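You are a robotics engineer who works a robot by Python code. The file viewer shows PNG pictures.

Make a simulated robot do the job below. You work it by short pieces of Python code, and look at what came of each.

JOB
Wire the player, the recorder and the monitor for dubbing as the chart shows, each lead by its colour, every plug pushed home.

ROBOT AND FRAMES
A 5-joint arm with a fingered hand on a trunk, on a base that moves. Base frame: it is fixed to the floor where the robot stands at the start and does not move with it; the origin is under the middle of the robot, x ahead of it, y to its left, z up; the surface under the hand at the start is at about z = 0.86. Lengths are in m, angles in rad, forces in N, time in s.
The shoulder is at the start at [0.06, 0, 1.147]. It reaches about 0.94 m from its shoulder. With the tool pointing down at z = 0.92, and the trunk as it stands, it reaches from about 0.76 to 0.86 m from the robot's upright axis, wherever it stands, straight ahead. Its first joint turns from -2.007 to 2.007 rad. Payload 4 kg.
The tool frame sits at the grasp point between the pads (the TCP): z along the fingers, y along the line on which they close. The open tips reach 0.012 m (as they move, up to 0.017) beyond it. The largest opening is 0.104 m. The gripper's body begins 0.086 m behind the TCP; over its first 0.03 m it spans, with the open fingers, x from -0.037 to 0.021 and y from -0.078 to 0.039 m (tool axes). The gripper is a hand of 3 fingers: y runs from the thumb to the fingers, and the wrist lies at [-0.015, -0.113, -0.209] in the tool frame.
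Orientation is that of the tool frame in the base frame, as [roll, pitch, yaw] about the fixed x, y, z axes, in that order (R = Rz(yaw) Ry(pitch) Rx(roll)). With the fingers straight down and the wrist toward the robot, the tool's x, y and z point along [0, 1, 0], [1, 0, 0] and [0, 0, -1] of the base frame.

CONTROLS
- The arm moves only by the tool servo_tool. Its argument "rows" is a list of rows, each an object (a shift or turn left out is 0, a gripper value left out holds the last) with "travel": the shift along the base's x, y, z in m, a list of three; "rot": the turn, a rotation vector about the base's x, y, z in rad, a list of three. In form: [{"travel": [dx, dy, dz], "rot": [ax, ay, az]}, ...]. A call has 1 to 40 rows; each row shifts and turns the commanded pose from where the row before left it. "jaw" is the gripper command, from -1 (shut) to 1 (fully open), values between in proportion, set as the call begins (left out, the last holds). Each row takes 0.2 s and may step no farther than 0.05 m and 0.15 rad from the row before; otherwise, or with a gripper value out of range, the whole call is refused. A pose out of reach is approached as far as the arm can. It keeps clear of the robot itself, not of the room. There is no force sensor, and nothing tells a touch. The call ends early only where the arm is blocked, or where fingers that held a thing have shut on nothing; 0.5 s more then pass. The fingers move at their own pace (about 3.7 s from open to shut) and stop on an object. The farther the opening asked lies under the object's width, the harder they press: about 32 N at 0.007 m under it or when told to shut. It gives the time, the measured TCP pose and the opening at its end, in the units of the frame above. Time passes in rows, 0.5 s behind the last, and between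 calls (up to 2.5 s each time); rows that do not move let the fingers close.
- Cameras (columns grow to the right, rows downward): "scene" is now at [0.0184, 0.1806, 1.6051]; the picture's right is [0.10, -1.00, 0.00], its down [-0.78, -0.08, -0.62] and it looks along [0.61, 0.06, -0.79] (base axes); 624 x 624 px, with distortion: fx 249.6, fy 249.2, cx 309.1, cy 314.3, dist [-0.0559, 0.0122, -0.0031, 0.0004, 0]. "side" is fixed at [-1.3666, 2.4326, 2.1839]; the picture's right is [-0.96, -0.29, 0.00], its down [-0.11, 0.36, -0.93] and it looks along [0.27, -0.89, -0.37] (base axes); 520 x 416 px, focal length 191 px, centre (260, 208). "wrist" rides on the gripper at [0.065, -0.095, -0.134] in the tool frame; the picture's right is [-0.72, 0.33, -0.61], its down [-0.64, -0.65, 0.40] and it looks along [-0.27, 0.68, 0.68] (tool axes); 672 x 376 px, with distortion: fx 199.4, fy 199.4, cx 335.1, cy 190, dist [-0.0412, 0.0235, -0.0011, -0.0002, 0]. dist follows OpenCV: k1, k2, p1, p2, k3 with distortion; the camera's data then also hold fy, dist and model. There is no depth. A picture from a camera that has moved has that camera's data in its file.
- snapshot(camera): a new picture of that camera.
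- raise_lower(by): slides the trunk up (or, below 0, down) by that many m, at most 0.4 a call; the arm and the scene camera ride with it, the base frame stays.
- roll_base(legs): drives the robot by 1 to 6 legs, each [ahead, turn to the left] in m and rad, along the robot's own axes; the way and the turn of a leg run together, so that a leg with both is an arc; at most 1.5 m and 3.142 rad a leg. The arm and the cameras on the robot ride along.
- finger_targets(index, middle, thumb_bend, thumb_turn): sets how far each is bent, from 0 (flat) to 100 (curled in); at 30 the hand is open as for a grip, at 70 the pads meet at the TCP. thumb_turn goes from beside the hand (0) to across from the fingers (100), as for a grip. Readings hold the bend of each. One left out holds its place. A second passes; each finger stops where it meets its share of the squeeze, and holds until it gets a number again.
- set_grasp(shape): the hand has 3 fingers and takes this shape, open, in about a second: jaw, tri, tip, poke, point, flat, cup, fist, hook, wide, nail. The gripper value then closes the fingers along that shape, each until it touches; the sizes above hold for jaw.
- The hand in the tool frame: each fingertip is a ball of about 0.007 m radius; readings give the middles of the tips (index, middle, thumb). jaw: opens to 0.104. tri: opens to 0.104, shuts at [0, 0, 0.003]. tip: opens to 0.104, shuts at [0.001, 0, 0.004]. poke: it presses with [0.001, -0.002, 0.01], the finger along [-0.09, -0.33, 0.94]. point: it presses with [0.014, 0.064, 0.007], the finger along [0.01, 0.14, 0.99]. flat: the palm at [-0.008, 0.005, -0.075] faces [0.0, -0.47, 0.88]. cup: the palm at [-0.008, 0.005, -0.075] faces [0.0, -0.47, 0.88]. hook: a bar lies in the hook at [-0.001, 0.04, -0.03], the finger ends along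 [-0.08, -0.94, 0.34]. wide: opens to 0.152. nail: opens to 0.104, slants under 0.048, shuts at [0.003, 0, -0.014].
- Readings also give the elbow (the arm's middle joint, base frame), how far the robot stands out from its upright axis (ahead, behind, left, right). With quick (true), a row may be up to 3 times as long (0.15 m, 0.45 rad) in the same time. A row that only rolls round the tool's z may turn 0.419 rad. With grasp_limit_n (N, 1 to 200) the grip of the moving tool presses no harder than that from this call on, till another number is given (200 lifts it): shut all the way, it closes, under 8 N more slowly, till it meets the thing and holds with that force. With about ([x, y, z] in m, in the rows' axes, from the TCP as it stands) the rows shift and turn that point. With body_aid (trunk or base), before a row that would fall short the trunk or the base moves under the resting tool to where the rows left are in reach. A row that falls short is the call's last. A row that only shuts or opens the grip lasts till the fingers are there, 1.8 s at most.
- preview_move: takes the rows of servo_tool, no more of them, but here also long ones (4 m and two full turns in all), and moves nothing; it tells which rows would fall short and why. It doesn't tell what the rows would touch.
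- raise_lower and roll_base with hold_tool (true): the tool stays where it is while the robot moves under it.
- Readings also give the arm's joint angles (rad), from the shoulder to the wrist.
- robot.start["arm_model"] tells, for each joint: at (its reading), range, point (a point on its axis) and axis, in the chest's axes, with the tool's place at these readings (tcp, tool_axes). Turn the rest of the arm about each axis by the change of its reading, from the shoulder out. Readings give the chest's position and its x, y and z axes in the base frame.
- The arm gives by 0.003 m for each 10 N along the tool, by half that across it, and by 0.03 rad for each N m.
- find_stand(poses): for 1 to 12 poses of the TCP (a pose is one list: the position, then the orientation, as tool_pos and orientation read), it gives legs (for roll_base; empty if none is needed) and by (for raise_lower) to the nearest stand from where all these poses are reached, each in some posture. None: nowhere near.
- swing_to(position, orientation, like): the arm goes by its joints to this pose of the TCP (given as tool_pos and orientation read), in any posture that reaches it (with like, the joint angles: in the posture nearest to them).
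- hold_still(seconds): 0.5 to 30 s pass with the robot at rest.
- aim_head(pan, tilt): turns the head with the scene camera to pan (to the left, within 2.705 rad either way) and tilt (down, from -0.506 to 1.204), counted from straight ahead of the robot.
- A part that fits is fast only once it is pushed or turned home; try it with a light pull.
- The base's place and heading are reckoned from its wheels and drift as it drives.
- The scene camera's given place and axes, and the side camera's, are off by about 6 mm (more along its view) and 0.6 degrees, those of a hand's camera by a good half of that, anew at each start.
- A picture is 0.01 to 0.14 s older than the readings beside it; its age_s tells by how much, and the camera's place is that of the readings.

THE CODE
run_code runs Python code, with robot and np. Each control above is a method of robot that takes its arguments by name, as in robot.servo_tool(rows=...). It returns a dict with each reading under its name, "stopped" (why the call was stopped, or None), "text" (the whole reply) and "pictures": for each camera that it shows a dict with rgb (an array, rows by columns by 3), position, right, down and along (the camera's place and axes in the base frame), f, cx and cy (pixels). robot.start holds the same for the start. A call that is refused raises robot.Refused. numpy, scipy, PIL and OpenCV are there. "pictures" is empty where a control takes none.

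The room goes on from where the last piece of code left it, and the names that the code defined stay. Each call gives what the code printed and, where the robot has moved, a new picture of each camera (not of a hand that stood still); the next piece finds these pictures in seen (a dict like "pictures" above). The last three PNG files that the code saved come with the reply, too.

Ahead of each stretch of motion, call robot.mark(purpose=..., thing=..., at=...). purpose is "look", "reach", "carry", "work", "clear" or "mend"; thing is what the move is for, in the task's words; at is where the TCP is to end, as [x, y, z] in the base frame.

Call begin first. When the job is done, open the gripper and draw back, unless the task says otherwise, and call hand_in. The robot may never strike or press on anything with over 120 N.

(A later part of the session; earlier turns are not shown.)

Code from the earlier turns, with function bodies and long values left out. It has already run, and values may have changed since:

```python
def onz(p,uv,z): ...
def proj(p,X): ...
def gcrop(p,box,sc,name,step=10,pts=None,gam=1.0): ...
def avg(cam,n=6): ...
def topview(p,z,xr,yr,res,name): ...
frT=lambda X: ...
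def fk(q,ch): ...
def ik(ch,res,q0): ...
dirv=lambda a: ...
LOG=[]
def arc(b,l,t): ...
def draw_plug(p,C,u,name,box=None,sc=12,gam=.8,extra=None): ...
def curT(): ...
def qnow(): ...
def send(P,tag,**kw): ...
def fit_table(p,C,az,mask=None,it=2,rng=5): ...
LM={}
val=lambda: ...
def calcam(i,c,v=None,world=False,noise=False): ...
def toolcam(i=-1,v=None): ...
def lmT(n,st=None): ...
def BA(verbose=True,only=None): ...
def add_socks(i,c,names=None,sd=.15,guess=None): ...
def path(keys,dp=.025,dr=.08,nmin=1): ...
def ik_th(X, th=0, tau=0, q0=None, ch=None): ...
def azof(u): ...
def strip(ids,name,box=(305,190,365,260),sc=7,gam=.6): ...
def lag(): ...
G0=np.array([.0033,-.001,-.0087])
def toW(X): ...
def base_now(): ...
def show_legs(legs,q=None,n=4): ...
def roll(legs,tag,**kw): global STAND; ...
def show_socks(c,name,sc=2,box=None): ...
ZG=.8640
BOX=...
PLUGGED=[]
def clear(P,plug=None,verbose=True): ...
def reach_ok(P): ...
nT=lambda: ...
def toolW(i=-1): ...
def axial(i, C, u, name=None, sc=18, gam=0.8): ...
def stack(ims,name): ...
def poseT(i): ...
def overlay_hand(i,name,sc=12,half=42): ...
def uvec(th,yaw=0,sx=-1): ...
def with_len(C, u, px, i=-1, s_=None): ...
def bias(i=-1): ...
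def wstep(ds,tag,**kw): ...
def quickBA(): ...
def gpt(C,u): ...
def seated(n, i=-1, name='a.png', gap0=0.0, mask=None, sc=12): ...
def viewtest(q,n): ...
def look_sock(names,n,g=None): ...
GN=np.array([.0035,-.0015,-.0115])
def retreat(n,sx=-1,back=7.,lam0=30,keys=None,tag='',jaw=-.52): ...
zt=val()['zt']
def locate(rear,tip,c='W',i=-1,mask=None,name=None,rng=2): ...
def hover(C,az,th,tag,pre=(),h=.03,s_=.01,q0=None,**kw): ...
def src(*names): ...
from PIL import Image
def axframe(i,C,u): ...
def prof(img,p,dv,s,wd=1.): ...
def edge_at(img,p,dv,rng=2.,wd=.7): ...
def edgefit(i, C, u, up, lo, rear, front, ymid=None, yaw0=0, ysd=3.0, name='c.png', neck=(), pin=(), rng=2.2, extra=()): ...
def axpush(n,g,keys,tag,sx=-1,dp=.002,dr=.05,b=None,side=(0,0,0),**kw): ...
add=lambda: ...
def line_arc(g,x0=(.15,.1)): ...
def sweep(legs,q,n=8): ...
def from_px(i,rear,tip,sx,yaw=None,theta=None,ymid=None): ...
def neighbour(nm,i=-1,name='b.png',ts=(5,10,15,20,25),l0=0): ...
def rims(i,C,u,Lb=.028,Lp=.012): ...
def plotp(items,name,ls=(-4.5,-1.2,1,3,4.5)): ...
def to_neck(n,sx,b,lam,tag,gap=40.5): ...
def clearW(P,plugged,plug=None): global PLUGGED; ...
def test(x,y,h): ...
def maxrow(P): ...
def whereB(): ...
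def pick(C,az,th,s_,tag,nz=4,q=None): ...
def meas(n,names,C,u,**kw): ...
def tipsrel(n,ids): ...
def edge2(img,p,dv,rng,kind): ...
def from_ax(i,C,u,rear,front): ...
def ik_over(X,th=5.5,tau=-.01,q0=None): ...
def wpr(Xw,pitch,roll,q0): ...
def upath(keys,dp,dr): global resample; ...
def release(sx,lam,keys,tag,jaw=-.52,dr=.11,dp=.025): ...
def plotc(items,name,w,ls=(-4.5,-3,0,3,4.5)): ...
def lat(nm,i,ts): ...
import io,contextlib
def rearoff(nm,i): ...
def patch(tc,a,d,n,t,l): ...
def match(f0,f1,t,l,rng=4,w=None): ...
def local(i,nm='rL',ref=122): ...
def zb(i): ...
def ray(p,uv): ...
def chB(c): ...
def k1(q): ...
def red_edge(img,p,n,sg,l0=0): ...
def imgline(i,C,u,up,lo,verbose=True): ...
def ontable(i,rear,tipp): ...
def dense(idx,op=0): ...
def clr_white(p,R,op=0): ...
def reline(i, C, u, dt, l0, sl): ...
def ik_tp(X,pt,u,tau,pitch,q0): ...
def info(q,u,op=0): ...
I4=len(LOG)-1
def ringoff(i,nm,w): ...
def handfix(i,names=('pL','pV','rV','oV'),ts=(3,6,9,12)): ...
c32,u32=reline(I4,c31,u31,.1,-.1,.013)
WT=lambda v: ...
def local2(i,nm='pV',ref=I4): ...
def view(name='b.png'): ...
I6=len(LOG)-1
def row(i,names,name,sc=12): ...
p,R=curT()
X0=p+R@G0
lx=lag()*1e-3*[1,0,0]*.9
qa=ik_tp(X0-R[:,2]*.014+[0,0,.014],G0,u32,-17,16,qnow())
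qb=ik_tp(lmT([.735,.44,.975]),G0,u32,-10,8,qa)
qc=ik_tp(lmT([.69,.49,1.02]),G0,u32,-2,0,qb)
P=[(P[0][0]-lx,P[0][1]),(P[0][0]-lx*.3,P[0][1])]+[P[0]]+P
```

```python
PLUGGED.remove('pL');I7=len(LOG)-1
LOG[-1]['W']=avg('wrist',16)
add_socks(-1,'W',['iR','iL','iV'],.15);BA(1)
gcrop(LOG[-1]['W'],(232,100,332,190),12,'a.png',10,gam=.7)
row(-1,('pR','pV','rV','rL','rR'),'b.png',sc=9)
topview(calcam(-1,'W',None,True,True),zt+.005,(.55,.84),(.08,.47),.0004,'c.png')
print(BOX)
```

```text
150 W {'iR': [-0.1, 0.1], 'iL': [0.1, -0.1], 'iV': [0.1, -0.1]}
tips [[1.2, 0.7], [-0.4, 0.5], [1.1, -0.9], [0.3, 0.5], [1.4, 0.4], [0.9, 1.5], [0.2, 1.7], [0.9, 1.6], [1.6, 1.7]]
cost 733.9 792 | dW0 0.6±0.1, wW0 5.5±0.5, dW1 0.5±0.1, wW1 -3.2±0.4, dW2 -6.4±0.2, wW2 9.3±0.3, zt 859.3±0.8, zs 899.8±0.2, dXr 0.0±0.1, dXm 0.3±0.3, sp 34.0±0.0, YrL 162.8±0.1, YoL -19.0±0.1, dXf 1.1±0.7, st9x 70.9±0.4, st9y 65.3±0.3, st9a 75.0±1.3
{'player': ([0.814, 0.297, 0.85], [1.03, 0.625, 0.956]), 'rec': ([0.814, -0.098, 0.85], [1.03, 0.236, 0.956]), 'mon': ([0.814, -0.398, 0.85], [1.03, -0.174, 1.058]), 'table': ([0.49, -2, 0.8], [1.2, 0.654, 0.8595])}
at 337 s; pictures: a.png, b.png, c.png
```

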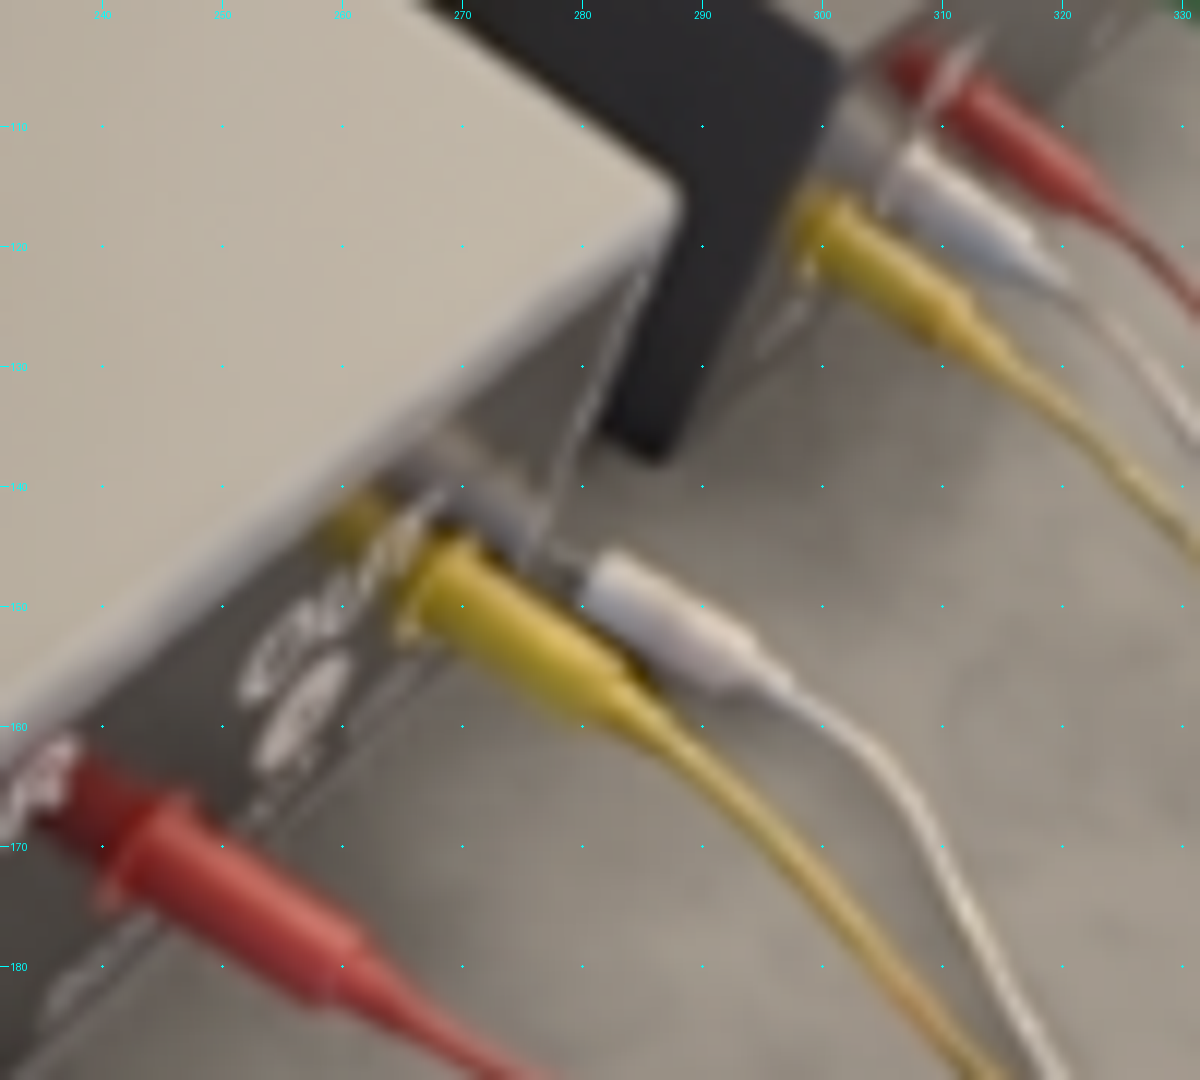

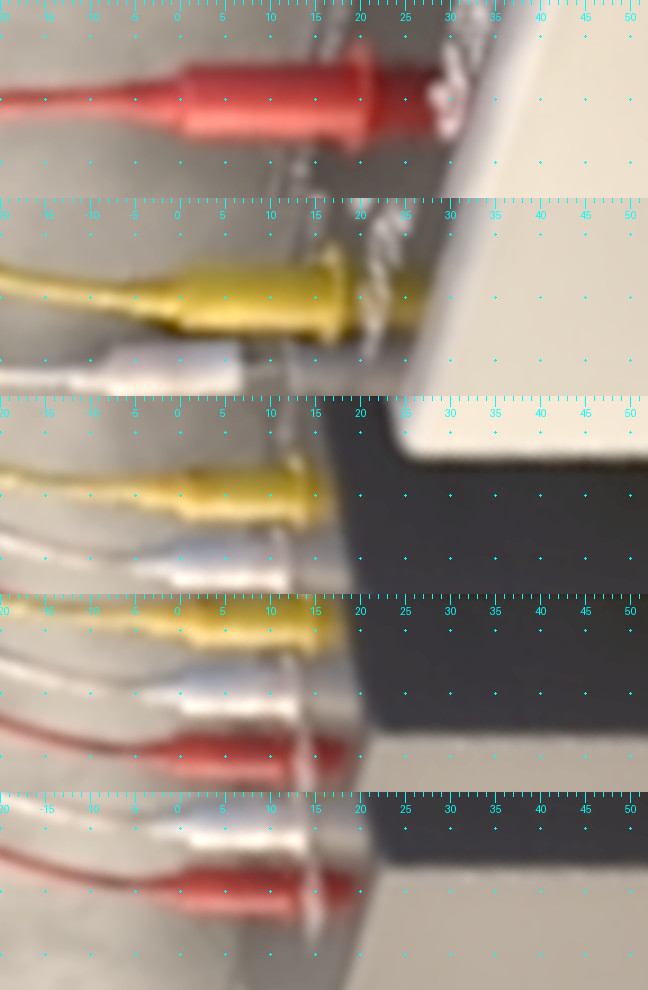

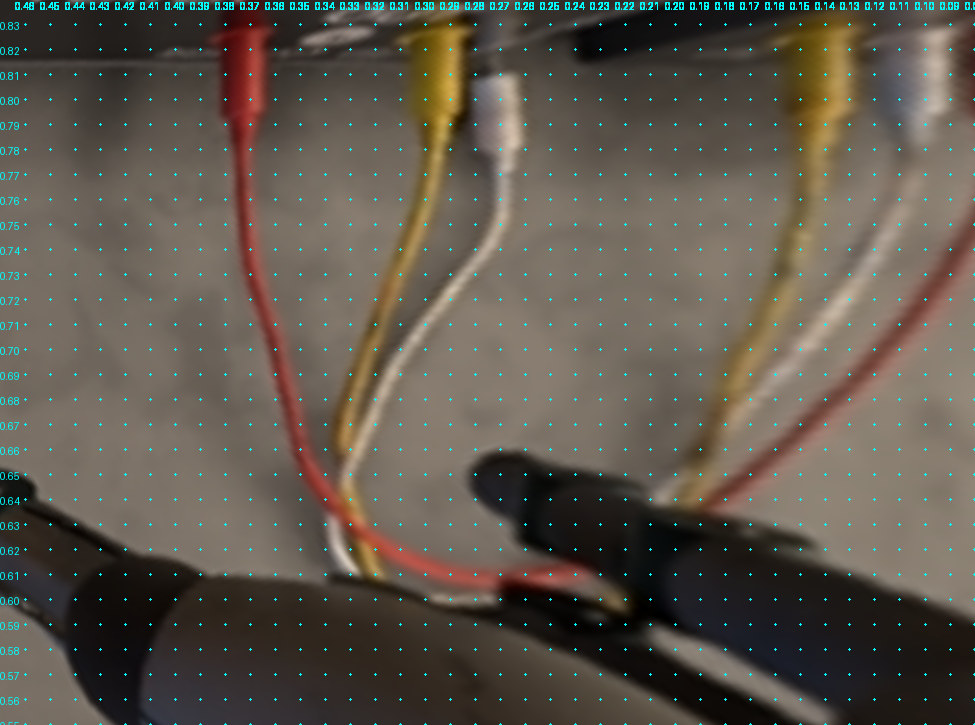

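```python
pics=LOG[I7]['r']['pictures'];print(pics.keys());print(LOG[I7]['r']['text'][:900])
ims=[]
for i in(I4,I6,I6+1,I6+2,I7-2,I7-1):
    ims.append(Image.fromarray(LOG[i]['S']['rgb'].astype(np.uint8)).crop((190,290,285,385)).resize((475,475),Image.LANCZOS))
o=Image.new('RGB',(475*3,950));[o.paste(im,(475*(k%3),475*(k//3))) for k,im in enumerate(ims)];o.save('a.png')
if 'wrist' in pics:Image.fromarray(pics['wrist']['rgb']).crop((220,80,440,260)).resize((1100,900),Image.LANCZOS).save('b.png')
gcrop(LOG[I7-1]['W'],(290,120,450,280),7,'c.png',10,gam=.5)
```

```text
dict_keys([])
time: 331.2
tool_pos: [0.4753, 0.5998, 1.0122]
orientation: [3.096, -0.164, 0.23]
gripper_width: 0.0951
shape: nail
bend: [31.0, 93.0, 34.0, 97.0]
fingertips: [[0.0, 0.0568, 0.0031], [-0.0081, -0.0039, -0.0472], [-0.0005, -0.0601, 0.0009]]
joint angles: [-1.588, 0.497, 0.0, 1.831, 0.0, 0.108, 0.255]
elbow: [0.2849, 0.968, 1.4273]
joints allow a turn about the tool's z of: [0.0, 0.0]
trunk travel left (down, up): [-0.66, 0.33]
robot x, y, heading: [0.2566, 1.1679, -2.736]
stands out: [0.286, 0.286, 0.674, 0.326]
chest position: [0.26, 1.1665, 1.1468]
chest axes: [[-0.9182, -0.3961, 0.0], [0.3961, -0.9182, -0.0007], [0.0003, -0.0006, 1.0]]
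head pan, tilt: [0.998, 0.899]
at 337 s; pictures: a.png, c.png
```

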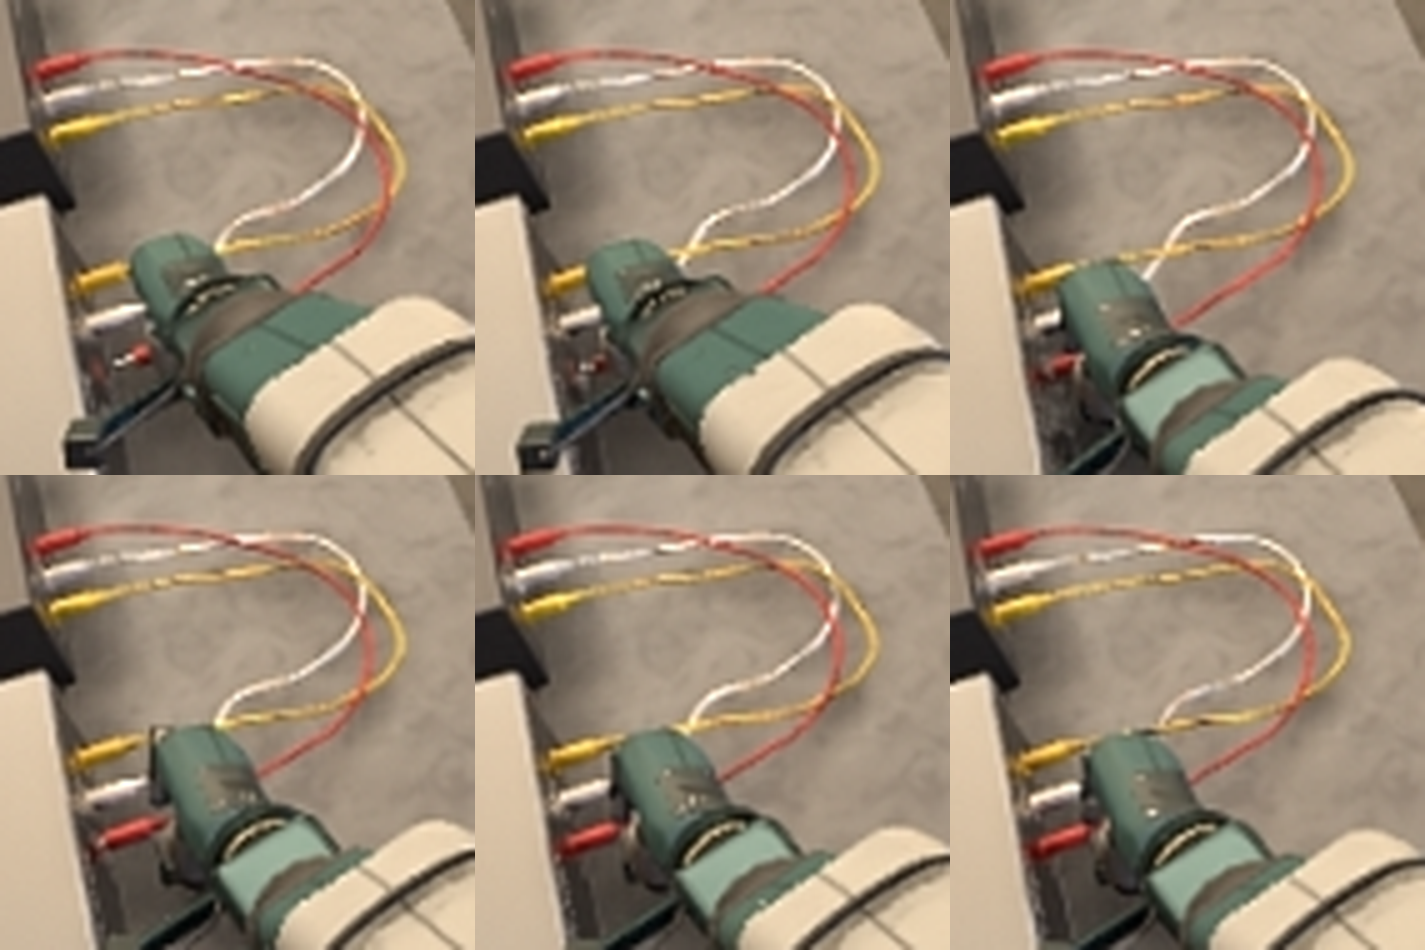

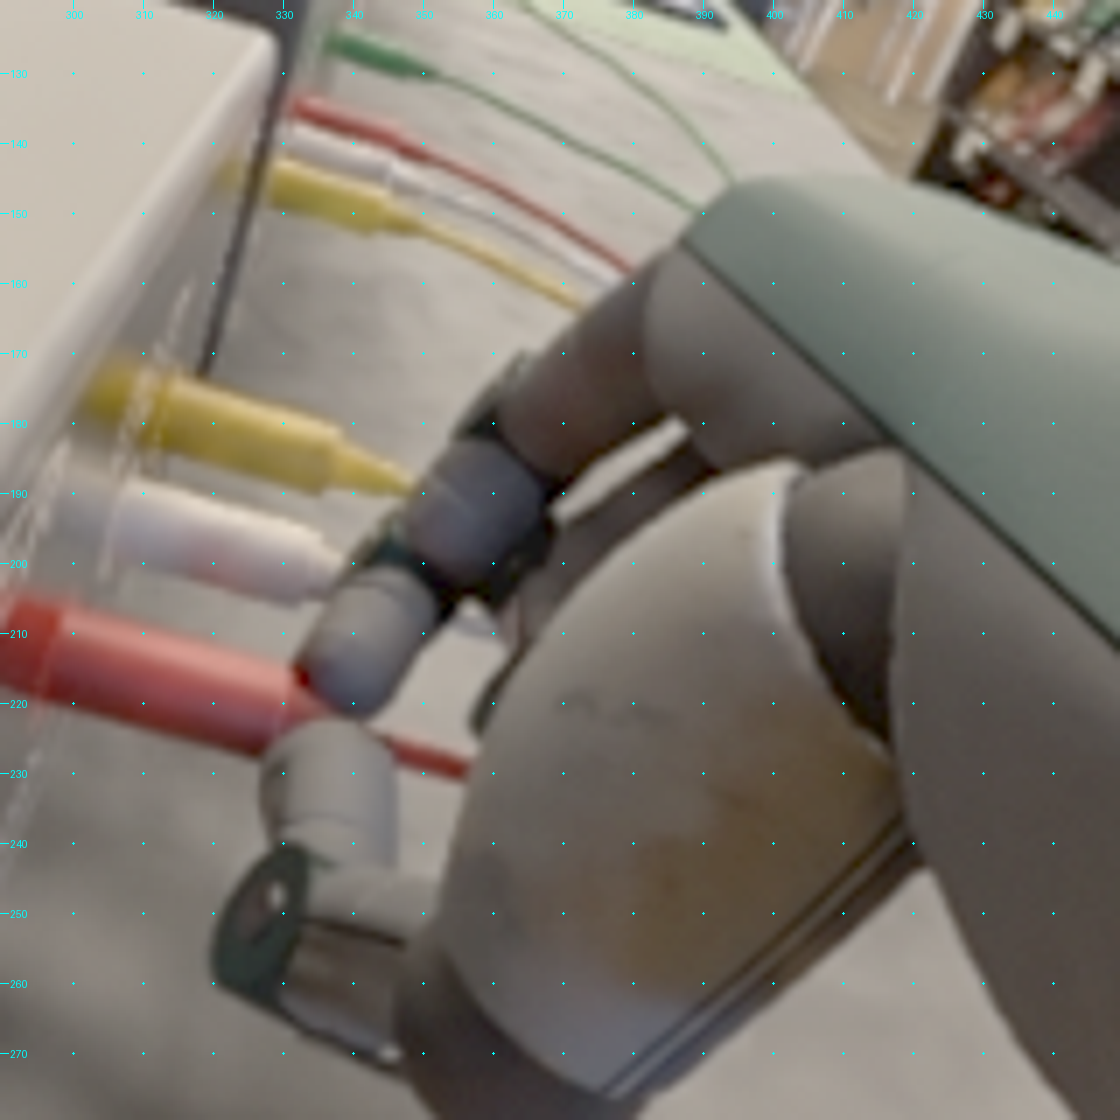

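```python
tc=toolcam(I7);ft=np.array(LOG[I7]['r']['fingertips'])
gcrop(LOG[I7]['W'],(280,225,390,320),11,'a.png',5,gam=.5,pts=proj(tc,ft))
gcrop(LOG[I7]['W'],(330,135,420,215),12,'b.png',5,gam=.5,pts=proj(tc,ft))
gcrop(LOG[134]['W'],(310,215,400,295),12,'c.png',5,gam=.5,pts=proj(tc,np.array(LOG[134]['r']['fingertips'])))
print(proj(tc,ft))
```

```text
[[346.5865 189.51  ]
 [375.2492 221.9941]
 [302.0576 297.0142]]
at 337 s; pictures: a.png, b.png, c.png
```

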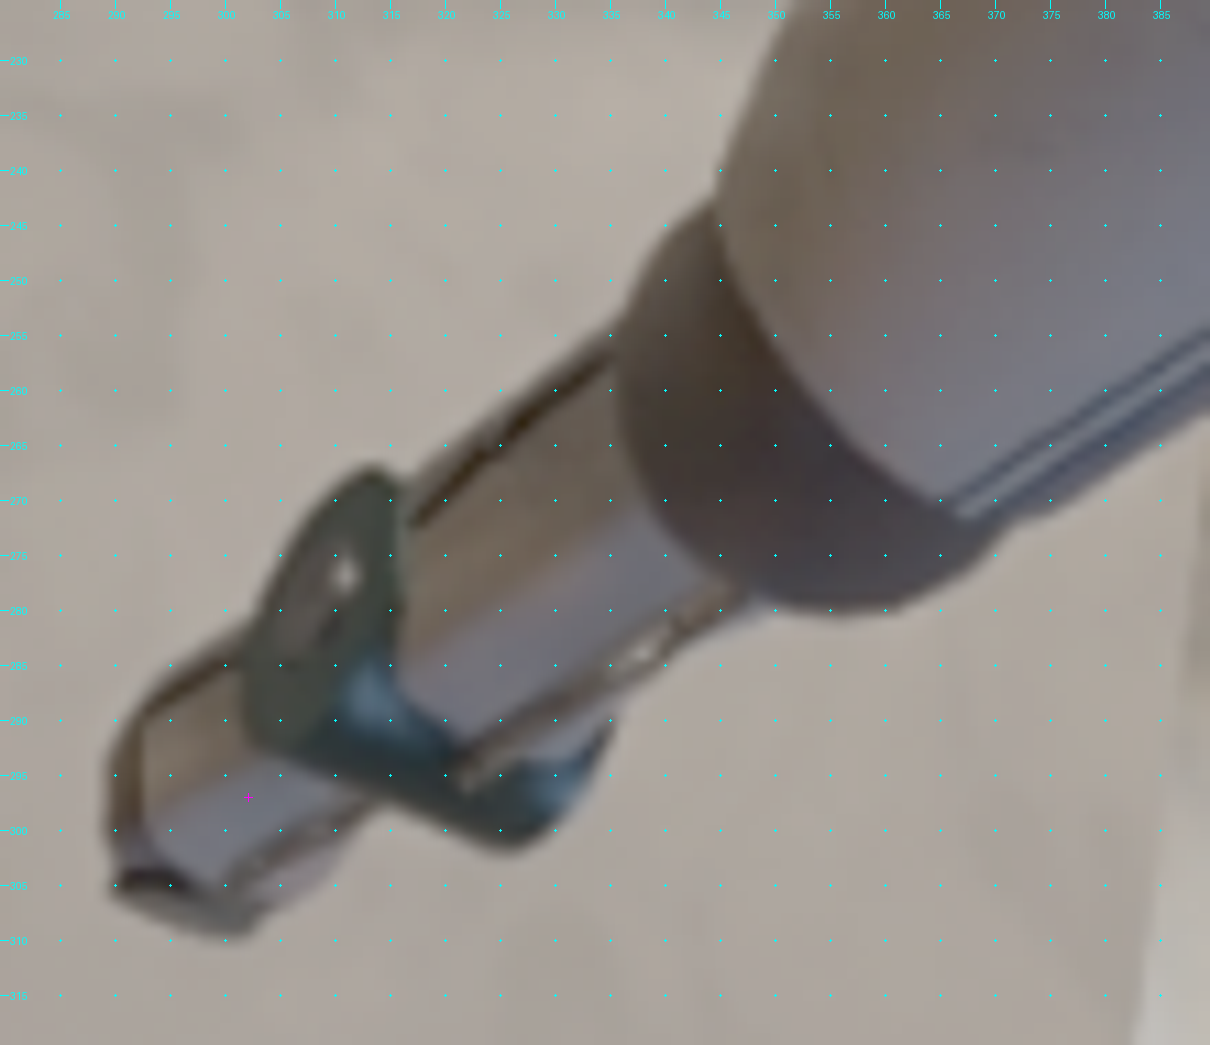

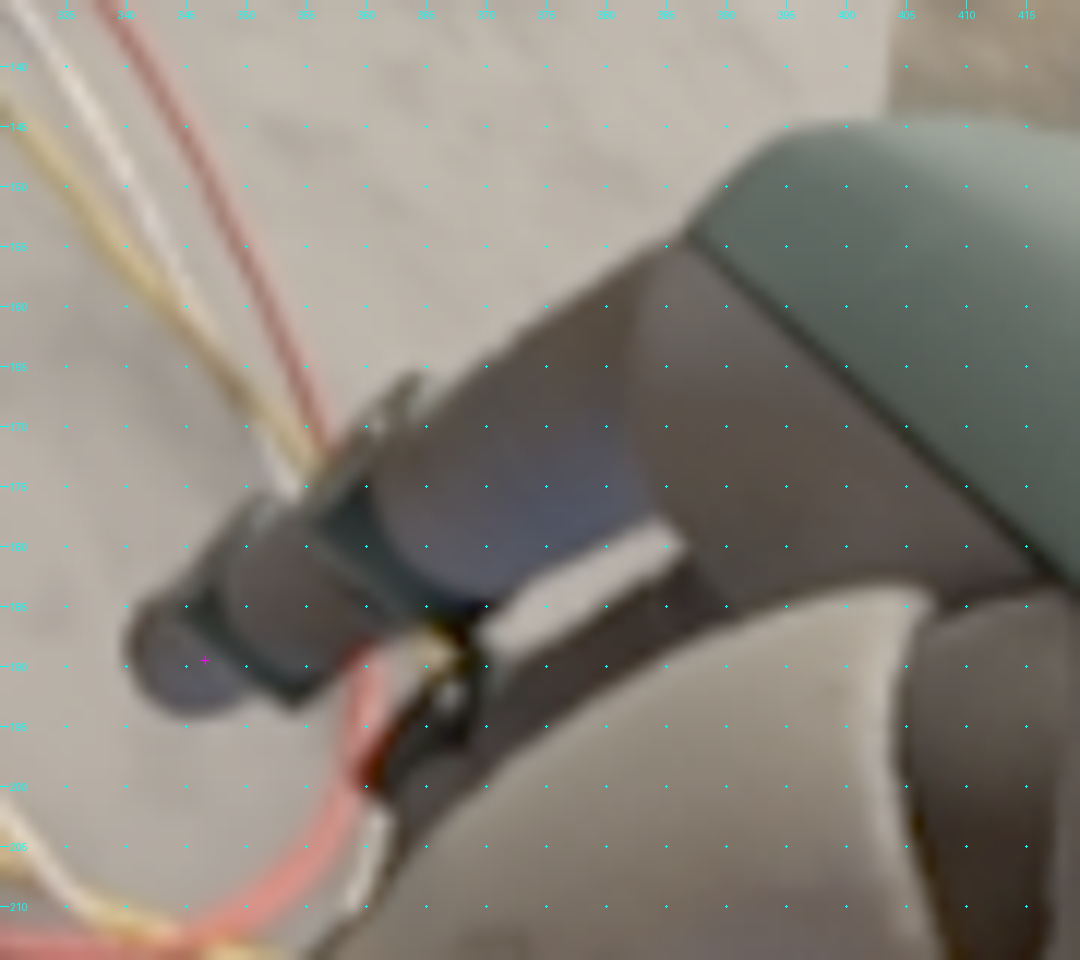

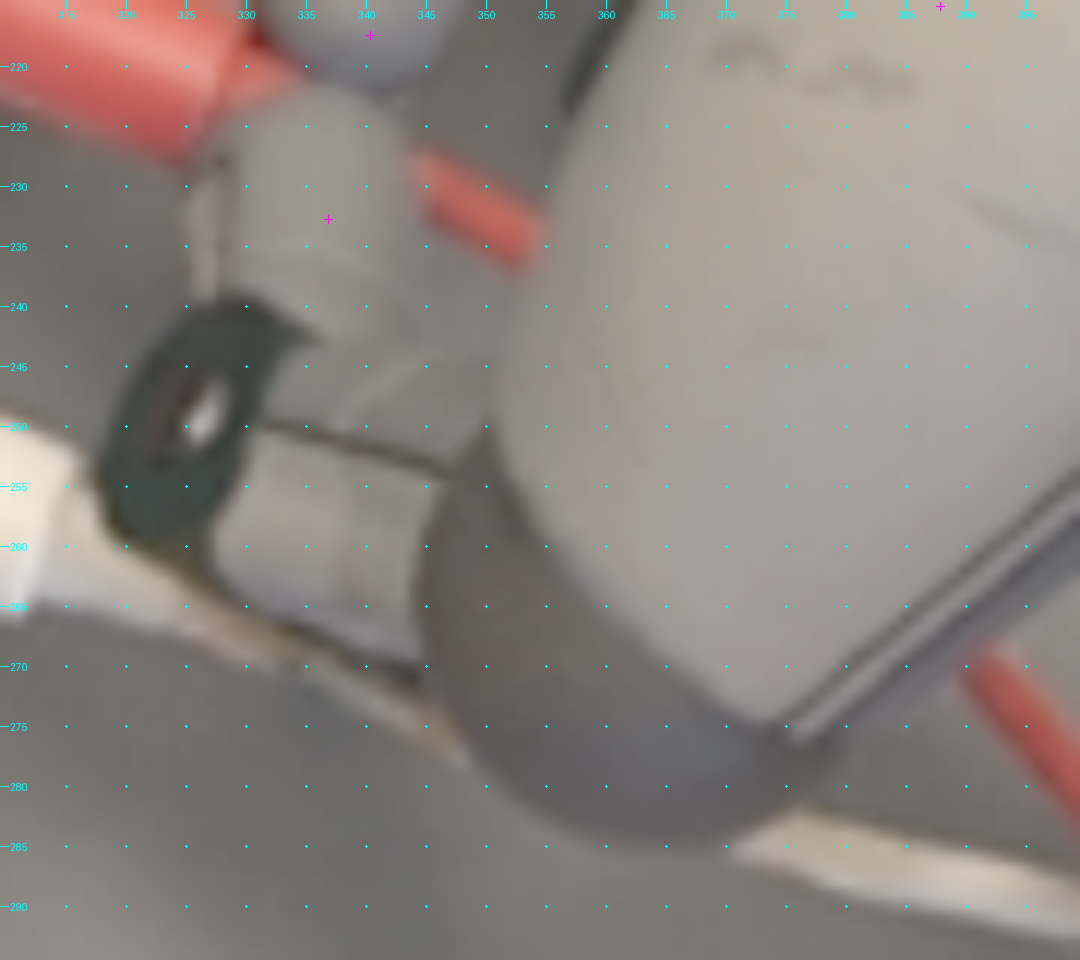

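```python
o_=tc['position']
def at(uv,dep):r_=ray(tc,uv);return o_+r_*dep/(r_@tc['along'])
fs=np.array([[.003,.0058,-.0142],[0,0,0],[.0017,-.0108,-.016]]);fo=np.array([[.0008,.057,.003],[0,0,0],[0,-.060,.001]])
print('thumb IP')
for do in np.arange(.112,.134,.003):
    A=at((319.3,284.3),do);B=at((334,254.8),do*1.165);print(round(do,3),A.round(4),round(np.linalg.norm(A-fo[2]),4),'| shut',B.round(4),round(np.linalg.norm(B-fs[2]),4),'r',round(24.5/2*do*1.165/199.4,4))
print('thumb MCP ball')
for ds in np.arange(.10,.13,.004):print(round(ds,3),at((364,265),ds).round(4),'r',round(20*ds/199.4,4),'| open',at((356,259),ds).round(4))
print('index DIP/PIP')
for x_ in(.001,.003,.005,.007,.009):
    f=lambda uv,x:o_+ray(tc,uv)*(x-o_[0])/ray(tc,uv)[0]
    A=f((349,200.5),x_);B=f((353,185.5),x_-.002);C_=f((365,179),x_+.002);print(x_,'DIP shut',A.round(4),round(np.linalg.norm(A-fs[0]),4),'open',B.round(4),round(np.linalg.norm(B-fo[0]),4),'PIP',C_.round(4),round(np.linalg.norm(C_-A),4))
print(proj(tc,fs))
for k,e in enumerate(LOG):
    if e['r']['shape']=='nail' and e['r']['gripper_width']>.012 and (k==0 or e['r']['gripper_width']!=LOG[k-1]['r']['gripper_width']):print(k,e['tag'],e['r']['gripper_width'],e['r']['fingertips'])
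```

```text
thumb IP
0.112 [ 0.01   -0.0594 -0.0349] 0.0372 | shut [ 0.006  -0.037  -0.0318] 0.0309 r 0.008
0.115 [ 0.0085 -0.0584 -0.0321] 0.0342 | shut [ 0.0044 -0.0354 -0.0289] 0.0279 r 0.0082
0.118 [ 0.007  -0.0574 -0.0293] 0.0312 | shut [ 0.0028 -0.0337 -0.0261] 0.0251 r 0.0084
0.121 [ 0.0054 -0.0563 -0.0265] 0.0283 | shut [ 0.0011 -0.0321 -0.0232] 0.0225 r 0.0087
0.124 [ 0.0039 -0.0553 -0.0238] 0.0255 | shut [-0.0005 -0.0305 -0.0204] 0.0203 r 0.0089
0.127 [ 0.0024 -0.0542 -0.021 ] 0.0228 | shut [-0.0021 -0.0288 -0.0175] 0.0185 r 0.0091
0.13 [ 0.0008 -0.0532 -0.0182] 0.0204 | shut [-0.0038 -0.0272 -0.0146] 0.0173 r 0.0093
0.133 [-0.0007 -0.0522 -0.0154] 0.0182 | shut [-0.0054 -0.0255 -0.0118] 0.0169 r 0.0095
thumb MCP ball
0.1 [ 0.006  -0.0499 -0.0637] r 0.01 | open [ 0.0109 -0.0492 -0.0625]
0.104 [ 0.0035 -0.0479 -0.0607] r 0.0104 | open [ 0.0086 -0.0472 -0.0595]
0.108 [ 0.0011 -0.046  -0.0578] r 0.0108 | open [ 0.0064 -0.0452 -0.0565]
0.112 [-0.0014 -0.0441 -0.0548] r 0.0112 | open [ 0.0041 -0.0433 -0.0534]
0.116 [-0.0038 -0.0421 -0.0518] r 0.0116 | open [ 0.0019 -0.0413 -0.0504]
0.12 [-0.0062 -0.0402 -0.0488] r 0.012 | open [-0.0004 -0.0393 -0.0474]
0.124 [-0.0087 -0.0383 -0.0458] r 0.0124 | open [-0.0026 -0.0374 -0.0443]
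0.128 [-0.0111 -0.0363 -0.0428] r 0.0128 | open [-0.0049 -0.0354 -0.0413]
index DIP/PIP
0.001 DIP shut [ 0.001   0.0292 -0.0136] 0.0235 open [-0.001   0.0589 -0.0056] 0.009 PIP [ 0.003   0.0473 -0.0314] 0.0255
0.003 DIP shut [ 0.003   0.0254 -0.0174] 0.0198 open [ 0.001   0.0543 -0.0095] 0.0128 PIP [ 0.005   0.0427 -0.0348] 0.0247
0.005 DIP shut [ 0.005   0.0215 -0.0212] 0.0173 open [ 0.003   0.0497 -0.0134] 0.0181 PIP [ 0.007   0.0382 -0.0381] 0.0239
0.007 DIP shut [ 0.007   0.0177 -0.0249] 0.0165 open [ 0.005   0.045  -0.0173] 0.024 PIP [ 0.009   0.0337 -0.0414] 0.0231
0.009 DIP shut [ 0.009   0.0138 -0.0287] 0.0176 open [ 0.007   0.0404 -0.0212] 0.03 PIP [ 0.011   0.0291 -0.0448] 0.0223
[[340.4001 217.4596]
 [330.965  229.2776]
 [336.6969 233.0931]]
8 nail 0.0976 [[-0.0005, 0.0583, 0.0031], [-0.0095, -0.004, -0.0471], [0.0004, -0.0592, 0.0025]]
9 nail narrow 0.0235 [[0.0018, 0.0179, -0.0138], [-0.0095, -0.004, -0.0471], [0.003, -0.0203, -0.0152]]
10 r2 nail down 0.024 [[0.0023, 0.0187, -0.0141], [-0.0095, -0.004, -0.0471], [0.003, -0.0203, -0.0152]]
14 r2 pre2 0.0255 [[0.0014, 0.02, -0.0129], [-0.0085, -0.0041, -0.0471], [0.0015, -0.0208, -0.0147]]
20 r2 release 0.0273 [[0.0019, 0.0205, -0.0141], [-0.0082, -0.0039, -0.0473], [0.0018, -0.0211, -0.0151]]
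34 w1 back 0.0166 [[0.0031, 0.0152, -0.0138], [-0.009, -0.0037, -0.0475], [0.0029, -0.0164, -0.015]]
37 w1 open 0.024 [[0.0025, 0.0188, -0.0137], [-0.0084, -0.0034, -0.0469], [0.0021, -0.02, -0.0153]]
46 w1 clear2 0.0256 [[0.0009, 0.0202, -0.0141], [-0.0099, -0.0043, -0.047], [0.0013, -0.0196, -0.0143]]
55 g1 back 0.0153 [[0.0035, 0.0147, -0.0146], [-0.0083, -0.0039, -0.0477], [0.0029, -0.0145, -0.015]]
60 g1 clear 0.0259 [[0.0016, 0.0199, -0.0139], [-0.0078, -0.0028, -0.0477], [0.0033, -0.0212, -0.0164]]
61 y1 turn 0.0314 [[0.0018, 0.0222, -0.0139], [-0.0078, -0.0028, -0.0477], [0.0021, -0.0236, -0.015]]
72 y1 back 0.0149 [[0.0027, 0.0141, -0.0131], [-0.0089, -0.004, -0.0482], [0.0024, -0.0145, -0.015]]
75 y1 clear 0.0266 [[0.0021, 0.0199, -0.0133], [-0.0088, -0.0038, -0.0478], [0.0014, -0.0205, -0.015]]
78 g2 hover 0.0205 [[0.0017, 0.0172, -0.0138], [-0.0092, -0.003, -0.0475], [0.0015, -0.0181, -0.0155]]
88 g2 back 0.0143 [[0.003, 0.0142, -0.0132], [-0.009, -0.0043, -0.0471], [0.0031, -0.0153, -0.015]]
92 g2 clear 0.0289 [[0.0019, 0.022, -0.0136], [-0.0093, -0.0033, -0.0471], [0.0021, -0.0227, -0.0149]]
100 y2 back 0.0148 [[0.0032, 0.0144, -0.0138], [-0.0093, -0.0033, -0.0479], [0.0015, -0.0149, -0.016]]
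103 y2 clear 0.0252 [[0.0018, 0.02, -0.0138], [-0.0083, -0.0042, -0.0475], [0.002, -0.0214, -0.0146]]
112 w2 back 0.0155 [[0.0024, 0.0148, -0.0136], [-0.0095, -0.004, -0.0481], [0.002, -0.0164, -0.0148]]
116 w2 clear 0.0217 [[0.0016, 0.019, -0.0137], [-0.0079, -0.0034, -0.0467], [0.0022, -0.0191, -0.0153]]
132 r2 back 0.0151 [[0.0036, 0.0153, -0.0141], [-0.0085, -0.0044, -0.0486], [0.0016, -0.0148, -0.0149]]
136 r2 clear 0.027 [[0.0018, 0.0215, -0.0145], [-0.0088, -0.0045, -0.0467], [0.0024, -0.0212, -0.0147]]
146 r1 back 0.0142 [[0.0025, 0.0142, -0.0131], [-0.0079, -0.0035, -0.0476], [0.0011, -0.0153, -0.0155]]
150 r1 clear 0.0951 [[0.0, 0.0568, 0.0031], [-0.0081, -0.0039, -0.0472], [-0.0005, -0.0601, 0.0009]]
at 337 s; pictures: none, as the robot has not moved
```

```python
w=calcam(I7,'W',None,True,True);A=onz(w,(293.0,155.1),zt+.006);B=onz(w,(281.3,148.1),zt+.006);print(A,B,np.linalg.norm(B-A),azof(B-A))
Cw_,azw=fit_table(w,A,azof(B-A),None,rng=1.5);draw_plug(w,Cw_,dirv(azw),'a.png')
# finer hand model for the neck grip: capsules (a,b,r); op = extra opening in m
def caps(op=0):
    i_,t_=op*.66,op*.34;V=np.array
    it,dip,pip,mcp=V([.003,.0058+i_,-.0142]),V([.005,.021+i_*.75,-.0217]),V([.0075,.037+i_*.35,-.039]),V([.011,.029,-.064])
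    tt,ip,tm=V([.0017,-.0108-t_,-.016]),V([.0003,-.031-t_*.85,-.0215]),V([.002,-.046,-.058]);ex=V([.003,0,0])
    return dict(index=[(it,dip,.007),(dip-ex,dip+ex,.008),(dip,pip,.0075),(pip-ex,pip+ex,.009),(pip,mcp,.009)],middle=[(V([-.009,.002,-.036]),V([-.01,.019,-.028]),.008),(V([-.01,.019,-.028]),V([-.008,.033,-.037]),.009)],thumb=[(tt,ip,.0075),(ip-ex,ip+ex,.009),(ip,tm,.008),(tm,V([-.002,-.03,-.09]),.013)])
def near_plugs(p,R,op=0,names=('pR','pV')):
    out={};t=np.arange(0,.0381,.001);rad=np.where(t<=.028,.006,.004-(t-.028)*.13)
    for k,cs in caps(op).items():
        best=1
        for a_,b_,r_ in cs:
            X=toW(p+np.linspace(a_,b_,9)@R.T)
            for nm in names:
                D=X-LM[nm](val());rr=np.hypot(D[:,1],D[:,2])[:,None];best=min(best,(np.hypot(np.maximum(rr-rad,0),D[:,:1]+t)-r_).min())
        out[k]=round(float(best)*1e3,1)
    return out
def ik_tp2(ch,X,pt,u,tau,pitch,q0):return ik(ch,lambda p,R:np.r_[p+R@pt-X,.3*(R[2,1]+np.sin(np.radians(tau))),.3*((R@u)[2]-np.sin(np.radians(pitch)))],q0)
XgW=A+dirv(3)*(-.005);XgW[2]=ZG
for l_,t_ in((.13,40),(.15,40),(.17,40),(.15,55),(.17,55),(.20,45),(.2,60)):
    ch=chB(arc(base_now(),l_,np.radians(t_)));bw=toW(ch[0])[:2];print(l_,t_,'base',bw.round(3),'leg',np.linalg.norm(bw-[.508,.605]).round(3))
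    for th in(-15,-18,-21):
        q,er=ik_th(lmT(XgW),th,-.01,ch=ch);p,R=fk(q,ch);s=f'   th {th} q {np.degrees(q).round(0)} er {er:.4f} nail {azof(R[:,0])-azof(nT()):.1f} {min(near_plugs(p,R,.016,("pV","rV")).values())}'
        u_=uvec(-th,-1,1);q2,er=ik_tp2(ch,lmT('pL')-nT()*.0344,GN,u_,6.5,2,q);p,R=fk(q2,ch);print(s,'| home',np.degrees(q2).round(0),round(er,4),'yaw',round(azof(R@u_)-azof(nT()),1),near_plugs(p,R))
```

```text
[0.7805 0.2721 0.8653] [0.8078 0.2747 0.8653] 0.027392635682751677 5.449913806802564
plug [0.7791 0.2731 0.8653] 9.5 [0.1941 0.2011 0.4433] 11.58
0.13 40 base [0.496 1.023] leg 0.418
   th -15 q [-62.  70.  55.  14.  24.] er 0.0000 nail 3.6 10.8 | home [-65.  54.  80.  11.  31.] 0.0 yaw 1.6 {'index': 0.8, 'middle': 8.9, 'thumb': 1.9}
   th -18 q [-62.  69.  57.  12.  28.] er 0.0000 nail 0.2 9.8 | home [-65.  54.  82.   9.  36.] 0.0 yaw -2.0 {'index': 2.0, 'middle': 10.8, 'thumb': 0.9}
   th -21 q [-62.  69.  59.   9.  32.] er 0.0000 nail -3.0 8.8 | home [-65.  53.  84.   6.  40.] 0.0 yaw -5.3 {'index': 2.5, 'middle': 12.7, 'thumb': -0.1}
0.15 40 base [0.479 1.013] leg 0.409
   th -15 q [-63.  70.  56.  14.  24.] er 0.0000 nail 5.0 11.8 | home [-67.  54.  80.  11.  31.] 0.0 yaw 3.2 {'index': 0.5, 'middle': 8.1, 'thumb': 2.2}
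   th -18 q [-63.  69.  58.  12.  28.] er 0.0000 nail 1.6 10.9 | home [-67.  53.  82.   9.  36.] 0.0 yaw -0.4 {'index': 1.6, 'middle': 10.0, 'thumb': 1.3}
   th -21 q [-63.  69.  60.   9.  32.] er 0.0000 nail -1.6 9.9 | home [-66.  53.  84.   6.  40.] 0.0 yaw -3.6 {'index': 2.3, 'middle': 11.8, 'thumb': 0.3}
0.17 40 base [0.462 1.003] leg 0.401
   th -15 q [-65.  69.  57.  14.  24.] er 0.0000 nail 6.5 12.9 | home [-68.  54.  80.  11.  31.] 0.0 yaw 4.9 {'index': 0.2, 'middle': 7.4, 'thumb': 2.5}
   th -18 q [-65.  69.  59.  11.  28.] er 0.0000 nail 3.1 12.0 | home [-68.  53.  82.   9.  36.] 0.0 yaw 1.3 {'index': 1.2, 'middle': 9.2, 'thumb': 1.7}
   th -21 q [-65.  68.  61.   9.  32.] er 0.0000 nail -0.1 11.1 | home [-68.  53.  84.   6.  40.] 0.0 yaw -2.0 {'index': 2.1, 'middle': 11.0, 'thumb': 0.7}
0.15 55 base [0.492 0.999] leg 0.394
   th -15 q [-47.  64.  68.   8.  24.] er 0.0000 nail 3.9 11.0 | home [-51.  50.  89.   7.  31.] 0.0 yaw 2.1 {'index': 0.7, 'middle': 8.7, 'thumb': 2.0}
   th -18 q [-47.  64.  70.   5.  28.] er 0.0000 nail 0.5 10.0 | home [-50.  49.  91.   4.  36.] 0.0 yaw -1.5 {'index': 1.9, 'middle': 10.5, 'thumb': 1.1}
   th -21 q [-47.  63.  72.   3.  32.] er 0.0000 nail -2.7 9.0 | home [-50.  49.  93.   1.  40.] 0.0 yaw -4.8 {'index': 2.5, 'middle': 12.4, 'thumb': -0.0}
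0.17 55 base [0.476 0.987] leg 0.383
   th -15 q [-49.  63.  70.   7.  24.] er 0.0000 nail 5.3 12.1 | home [-52.  49.  90.   6.  31.] 0.0 yaw 3.8 {'index': 0.4, 'middle': 7.9, 'thumb': 2.3}
   th -18 q [-49.  63.  71.   5.  28.] er 0.0000 nail 1.9 11.1 | home [-52.  49.  92.   4.  36.] 0.0 yaw 0.2 {'index': 1.5, 'middle': 9.7, 'thumb': 1.4}
   th -21 q [-48.  63.  73.   2.  32.] er 0.0000 nail -1.3 10.2 | home [-52.  49.  93.   1.  40.] 0.0 yaw -3.1 {'index': 2.3, 'middle': 11.6, 'thumb': 0.4}
0.2 45 base [0.442 0.981] leg 0.382
   th -15 q [-62.  67.  63.  11.  24.] er 0.0000 nail 8.3 14.4 | home [-65.  52.  84.  10.  31.] 0.0 yaw 7.1 {'index': -0.0, 'middle': 6.4, 'thumb': 2.8}
   th -18 q [-62.  66.  64.   8.  28.] er 0.0000 nail 4.9 13.5 | home [-65.  52.  86.   7.  36.] 0.0 yaw 3.4 {'index': 0.7, 'middle': 8.1, 'thumb': 2.1}
   th -21 q [-61.  66.  66.   6.  32.] er 0.0000 nail 1.8 12.6 | home [-65.  51.  87.   4.  40.] 0.0 yaw 0.2 {'index': 1.8, 'middle': 9.9, 'thumb': 1.2}
0.2 60 base [0.46  0.963] leg 0.362
   th -15 q [-45.  61.  75.   4.  24.] er 0.0000 nail 7.0 13.3 | home [-49.  47.  94.   4.  31.] 0.0 yaw 5.7 {'index': 0.1, 'middle': 7.0, 'thumb': 2.6}
   th -18 q [-45.  60.  77.   2.  28.] er 0.0000 nail 3.6 12.4 | home [-49.  47.  96.   2.  36.] 0.0 yaw 2.1 {'index': 1.0, 'middle': 8.8, 'thumb': 1.8}
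   th -21 q [-45.  60.  78.  -1.  32.] er 0.0000 nail 0.4 11.5 | home [-49.  47.  97.  -1.  40.] 0.0 yaw -1.2 {'index': 2.0, 'middle': 10.6, 'thumb': 0.9}
at 337 s; pictures: a.png
```

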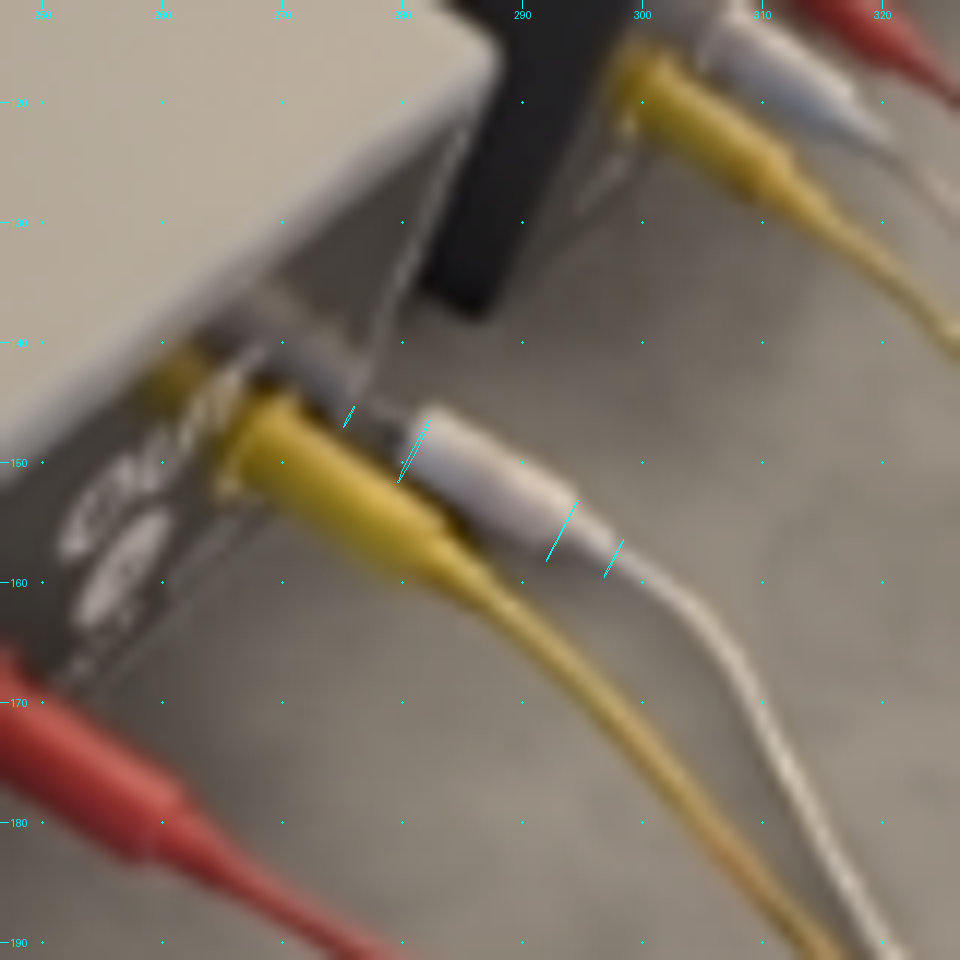

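```python
legs=[[.18,float(np.radians(50))]];show_legs(legs,qnow(),4);assert sweep(legs,qnow())>.04
robot.mark(purpose='mend',thing='white plug knocked out of the player OUT L socket: pick it up again',at=frT(lmT(XgW)).tolist())
roll(legs,'roll L3');whereB();show_socks('W','a.png');show_socks('S','b.png')
```

```text
base [0.563 1.074] -157 leg 1.477 0.472 tcp [0.773 0.505 1.011] wrist [0.699 0.614 1.21 ]
base [0.523 1.052] -145 leg 1.454 0.448 tcp [0.852 0.542 1.011] wrist [0.756 0.633 1.21 ]
base [0.49  1.023] -132 leg 1.425 0.418 tcp [0.921 0.596 1.011] wrist [0.808 0.663 1.21 ]
base [0.463 0.986] -120 leg 1.389 0.384 tcp [0.977 0.663 1.011] wrist [0.852 0.704 1.21 ]
clear {}
roll L3 t 339.6 stop None tcp [0.7184, 0.8423, 1.0114] w 0.0948 tips [[0.0, 0.0568, 0.0031], [-0.0081, -0.0039, -0.0472], [-0.0005, -0.0601, 0.0009]] bend [31.0, 93.0, 34.0, 97.0] q [-91.   28.5 104.8   6.4  14.1] base [0.1403, 1.0424, -1.857] chz 1.1466
base W [   0.464    0.992 -119.708]
W {'pR': [456.1, 330.4], 'pL': [464.8, 323.1], 'pV': [472.6, 316.6], 'iL': [402.5, 375.3], 'iV': [417.8, 362.5], 'rV': [496.8, 296.3], 'rL': [501.7, 292.2], 'rR': [506.1, 288.5], 'oV': [518.9, 278.0], 'oL': [522.1, 275.3], 'oR': [525.2, 272.8], 'mA': [538.2, 262.1], 'mB': [541.3, 259.6], 'mO': [544.7, 256.8]}
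S {'pR': [339.2, 328.5], 'pL': [342.9, 321.4], 'pV': [346.4, 314.7], 'iR': [316.2, 371.9], 'iL': [320.9, 363.0], 'iV': [325.4, 354.4], 'rV': [359.2, 290.4], 'rL': [362.1, 284.9], 'rR': [364.8, 279.6], 'oV': [373.4, 263.2], 'oL': [375.7, 258.7], 'oR': [378.0, 254.4], 'mA': [388.4, 234.2], 'mB': [391.1, 229.1], 'mO': [394.1, 223.2]}
at 340 s; pictures: scene, wrist, side, a.png, b.png
```

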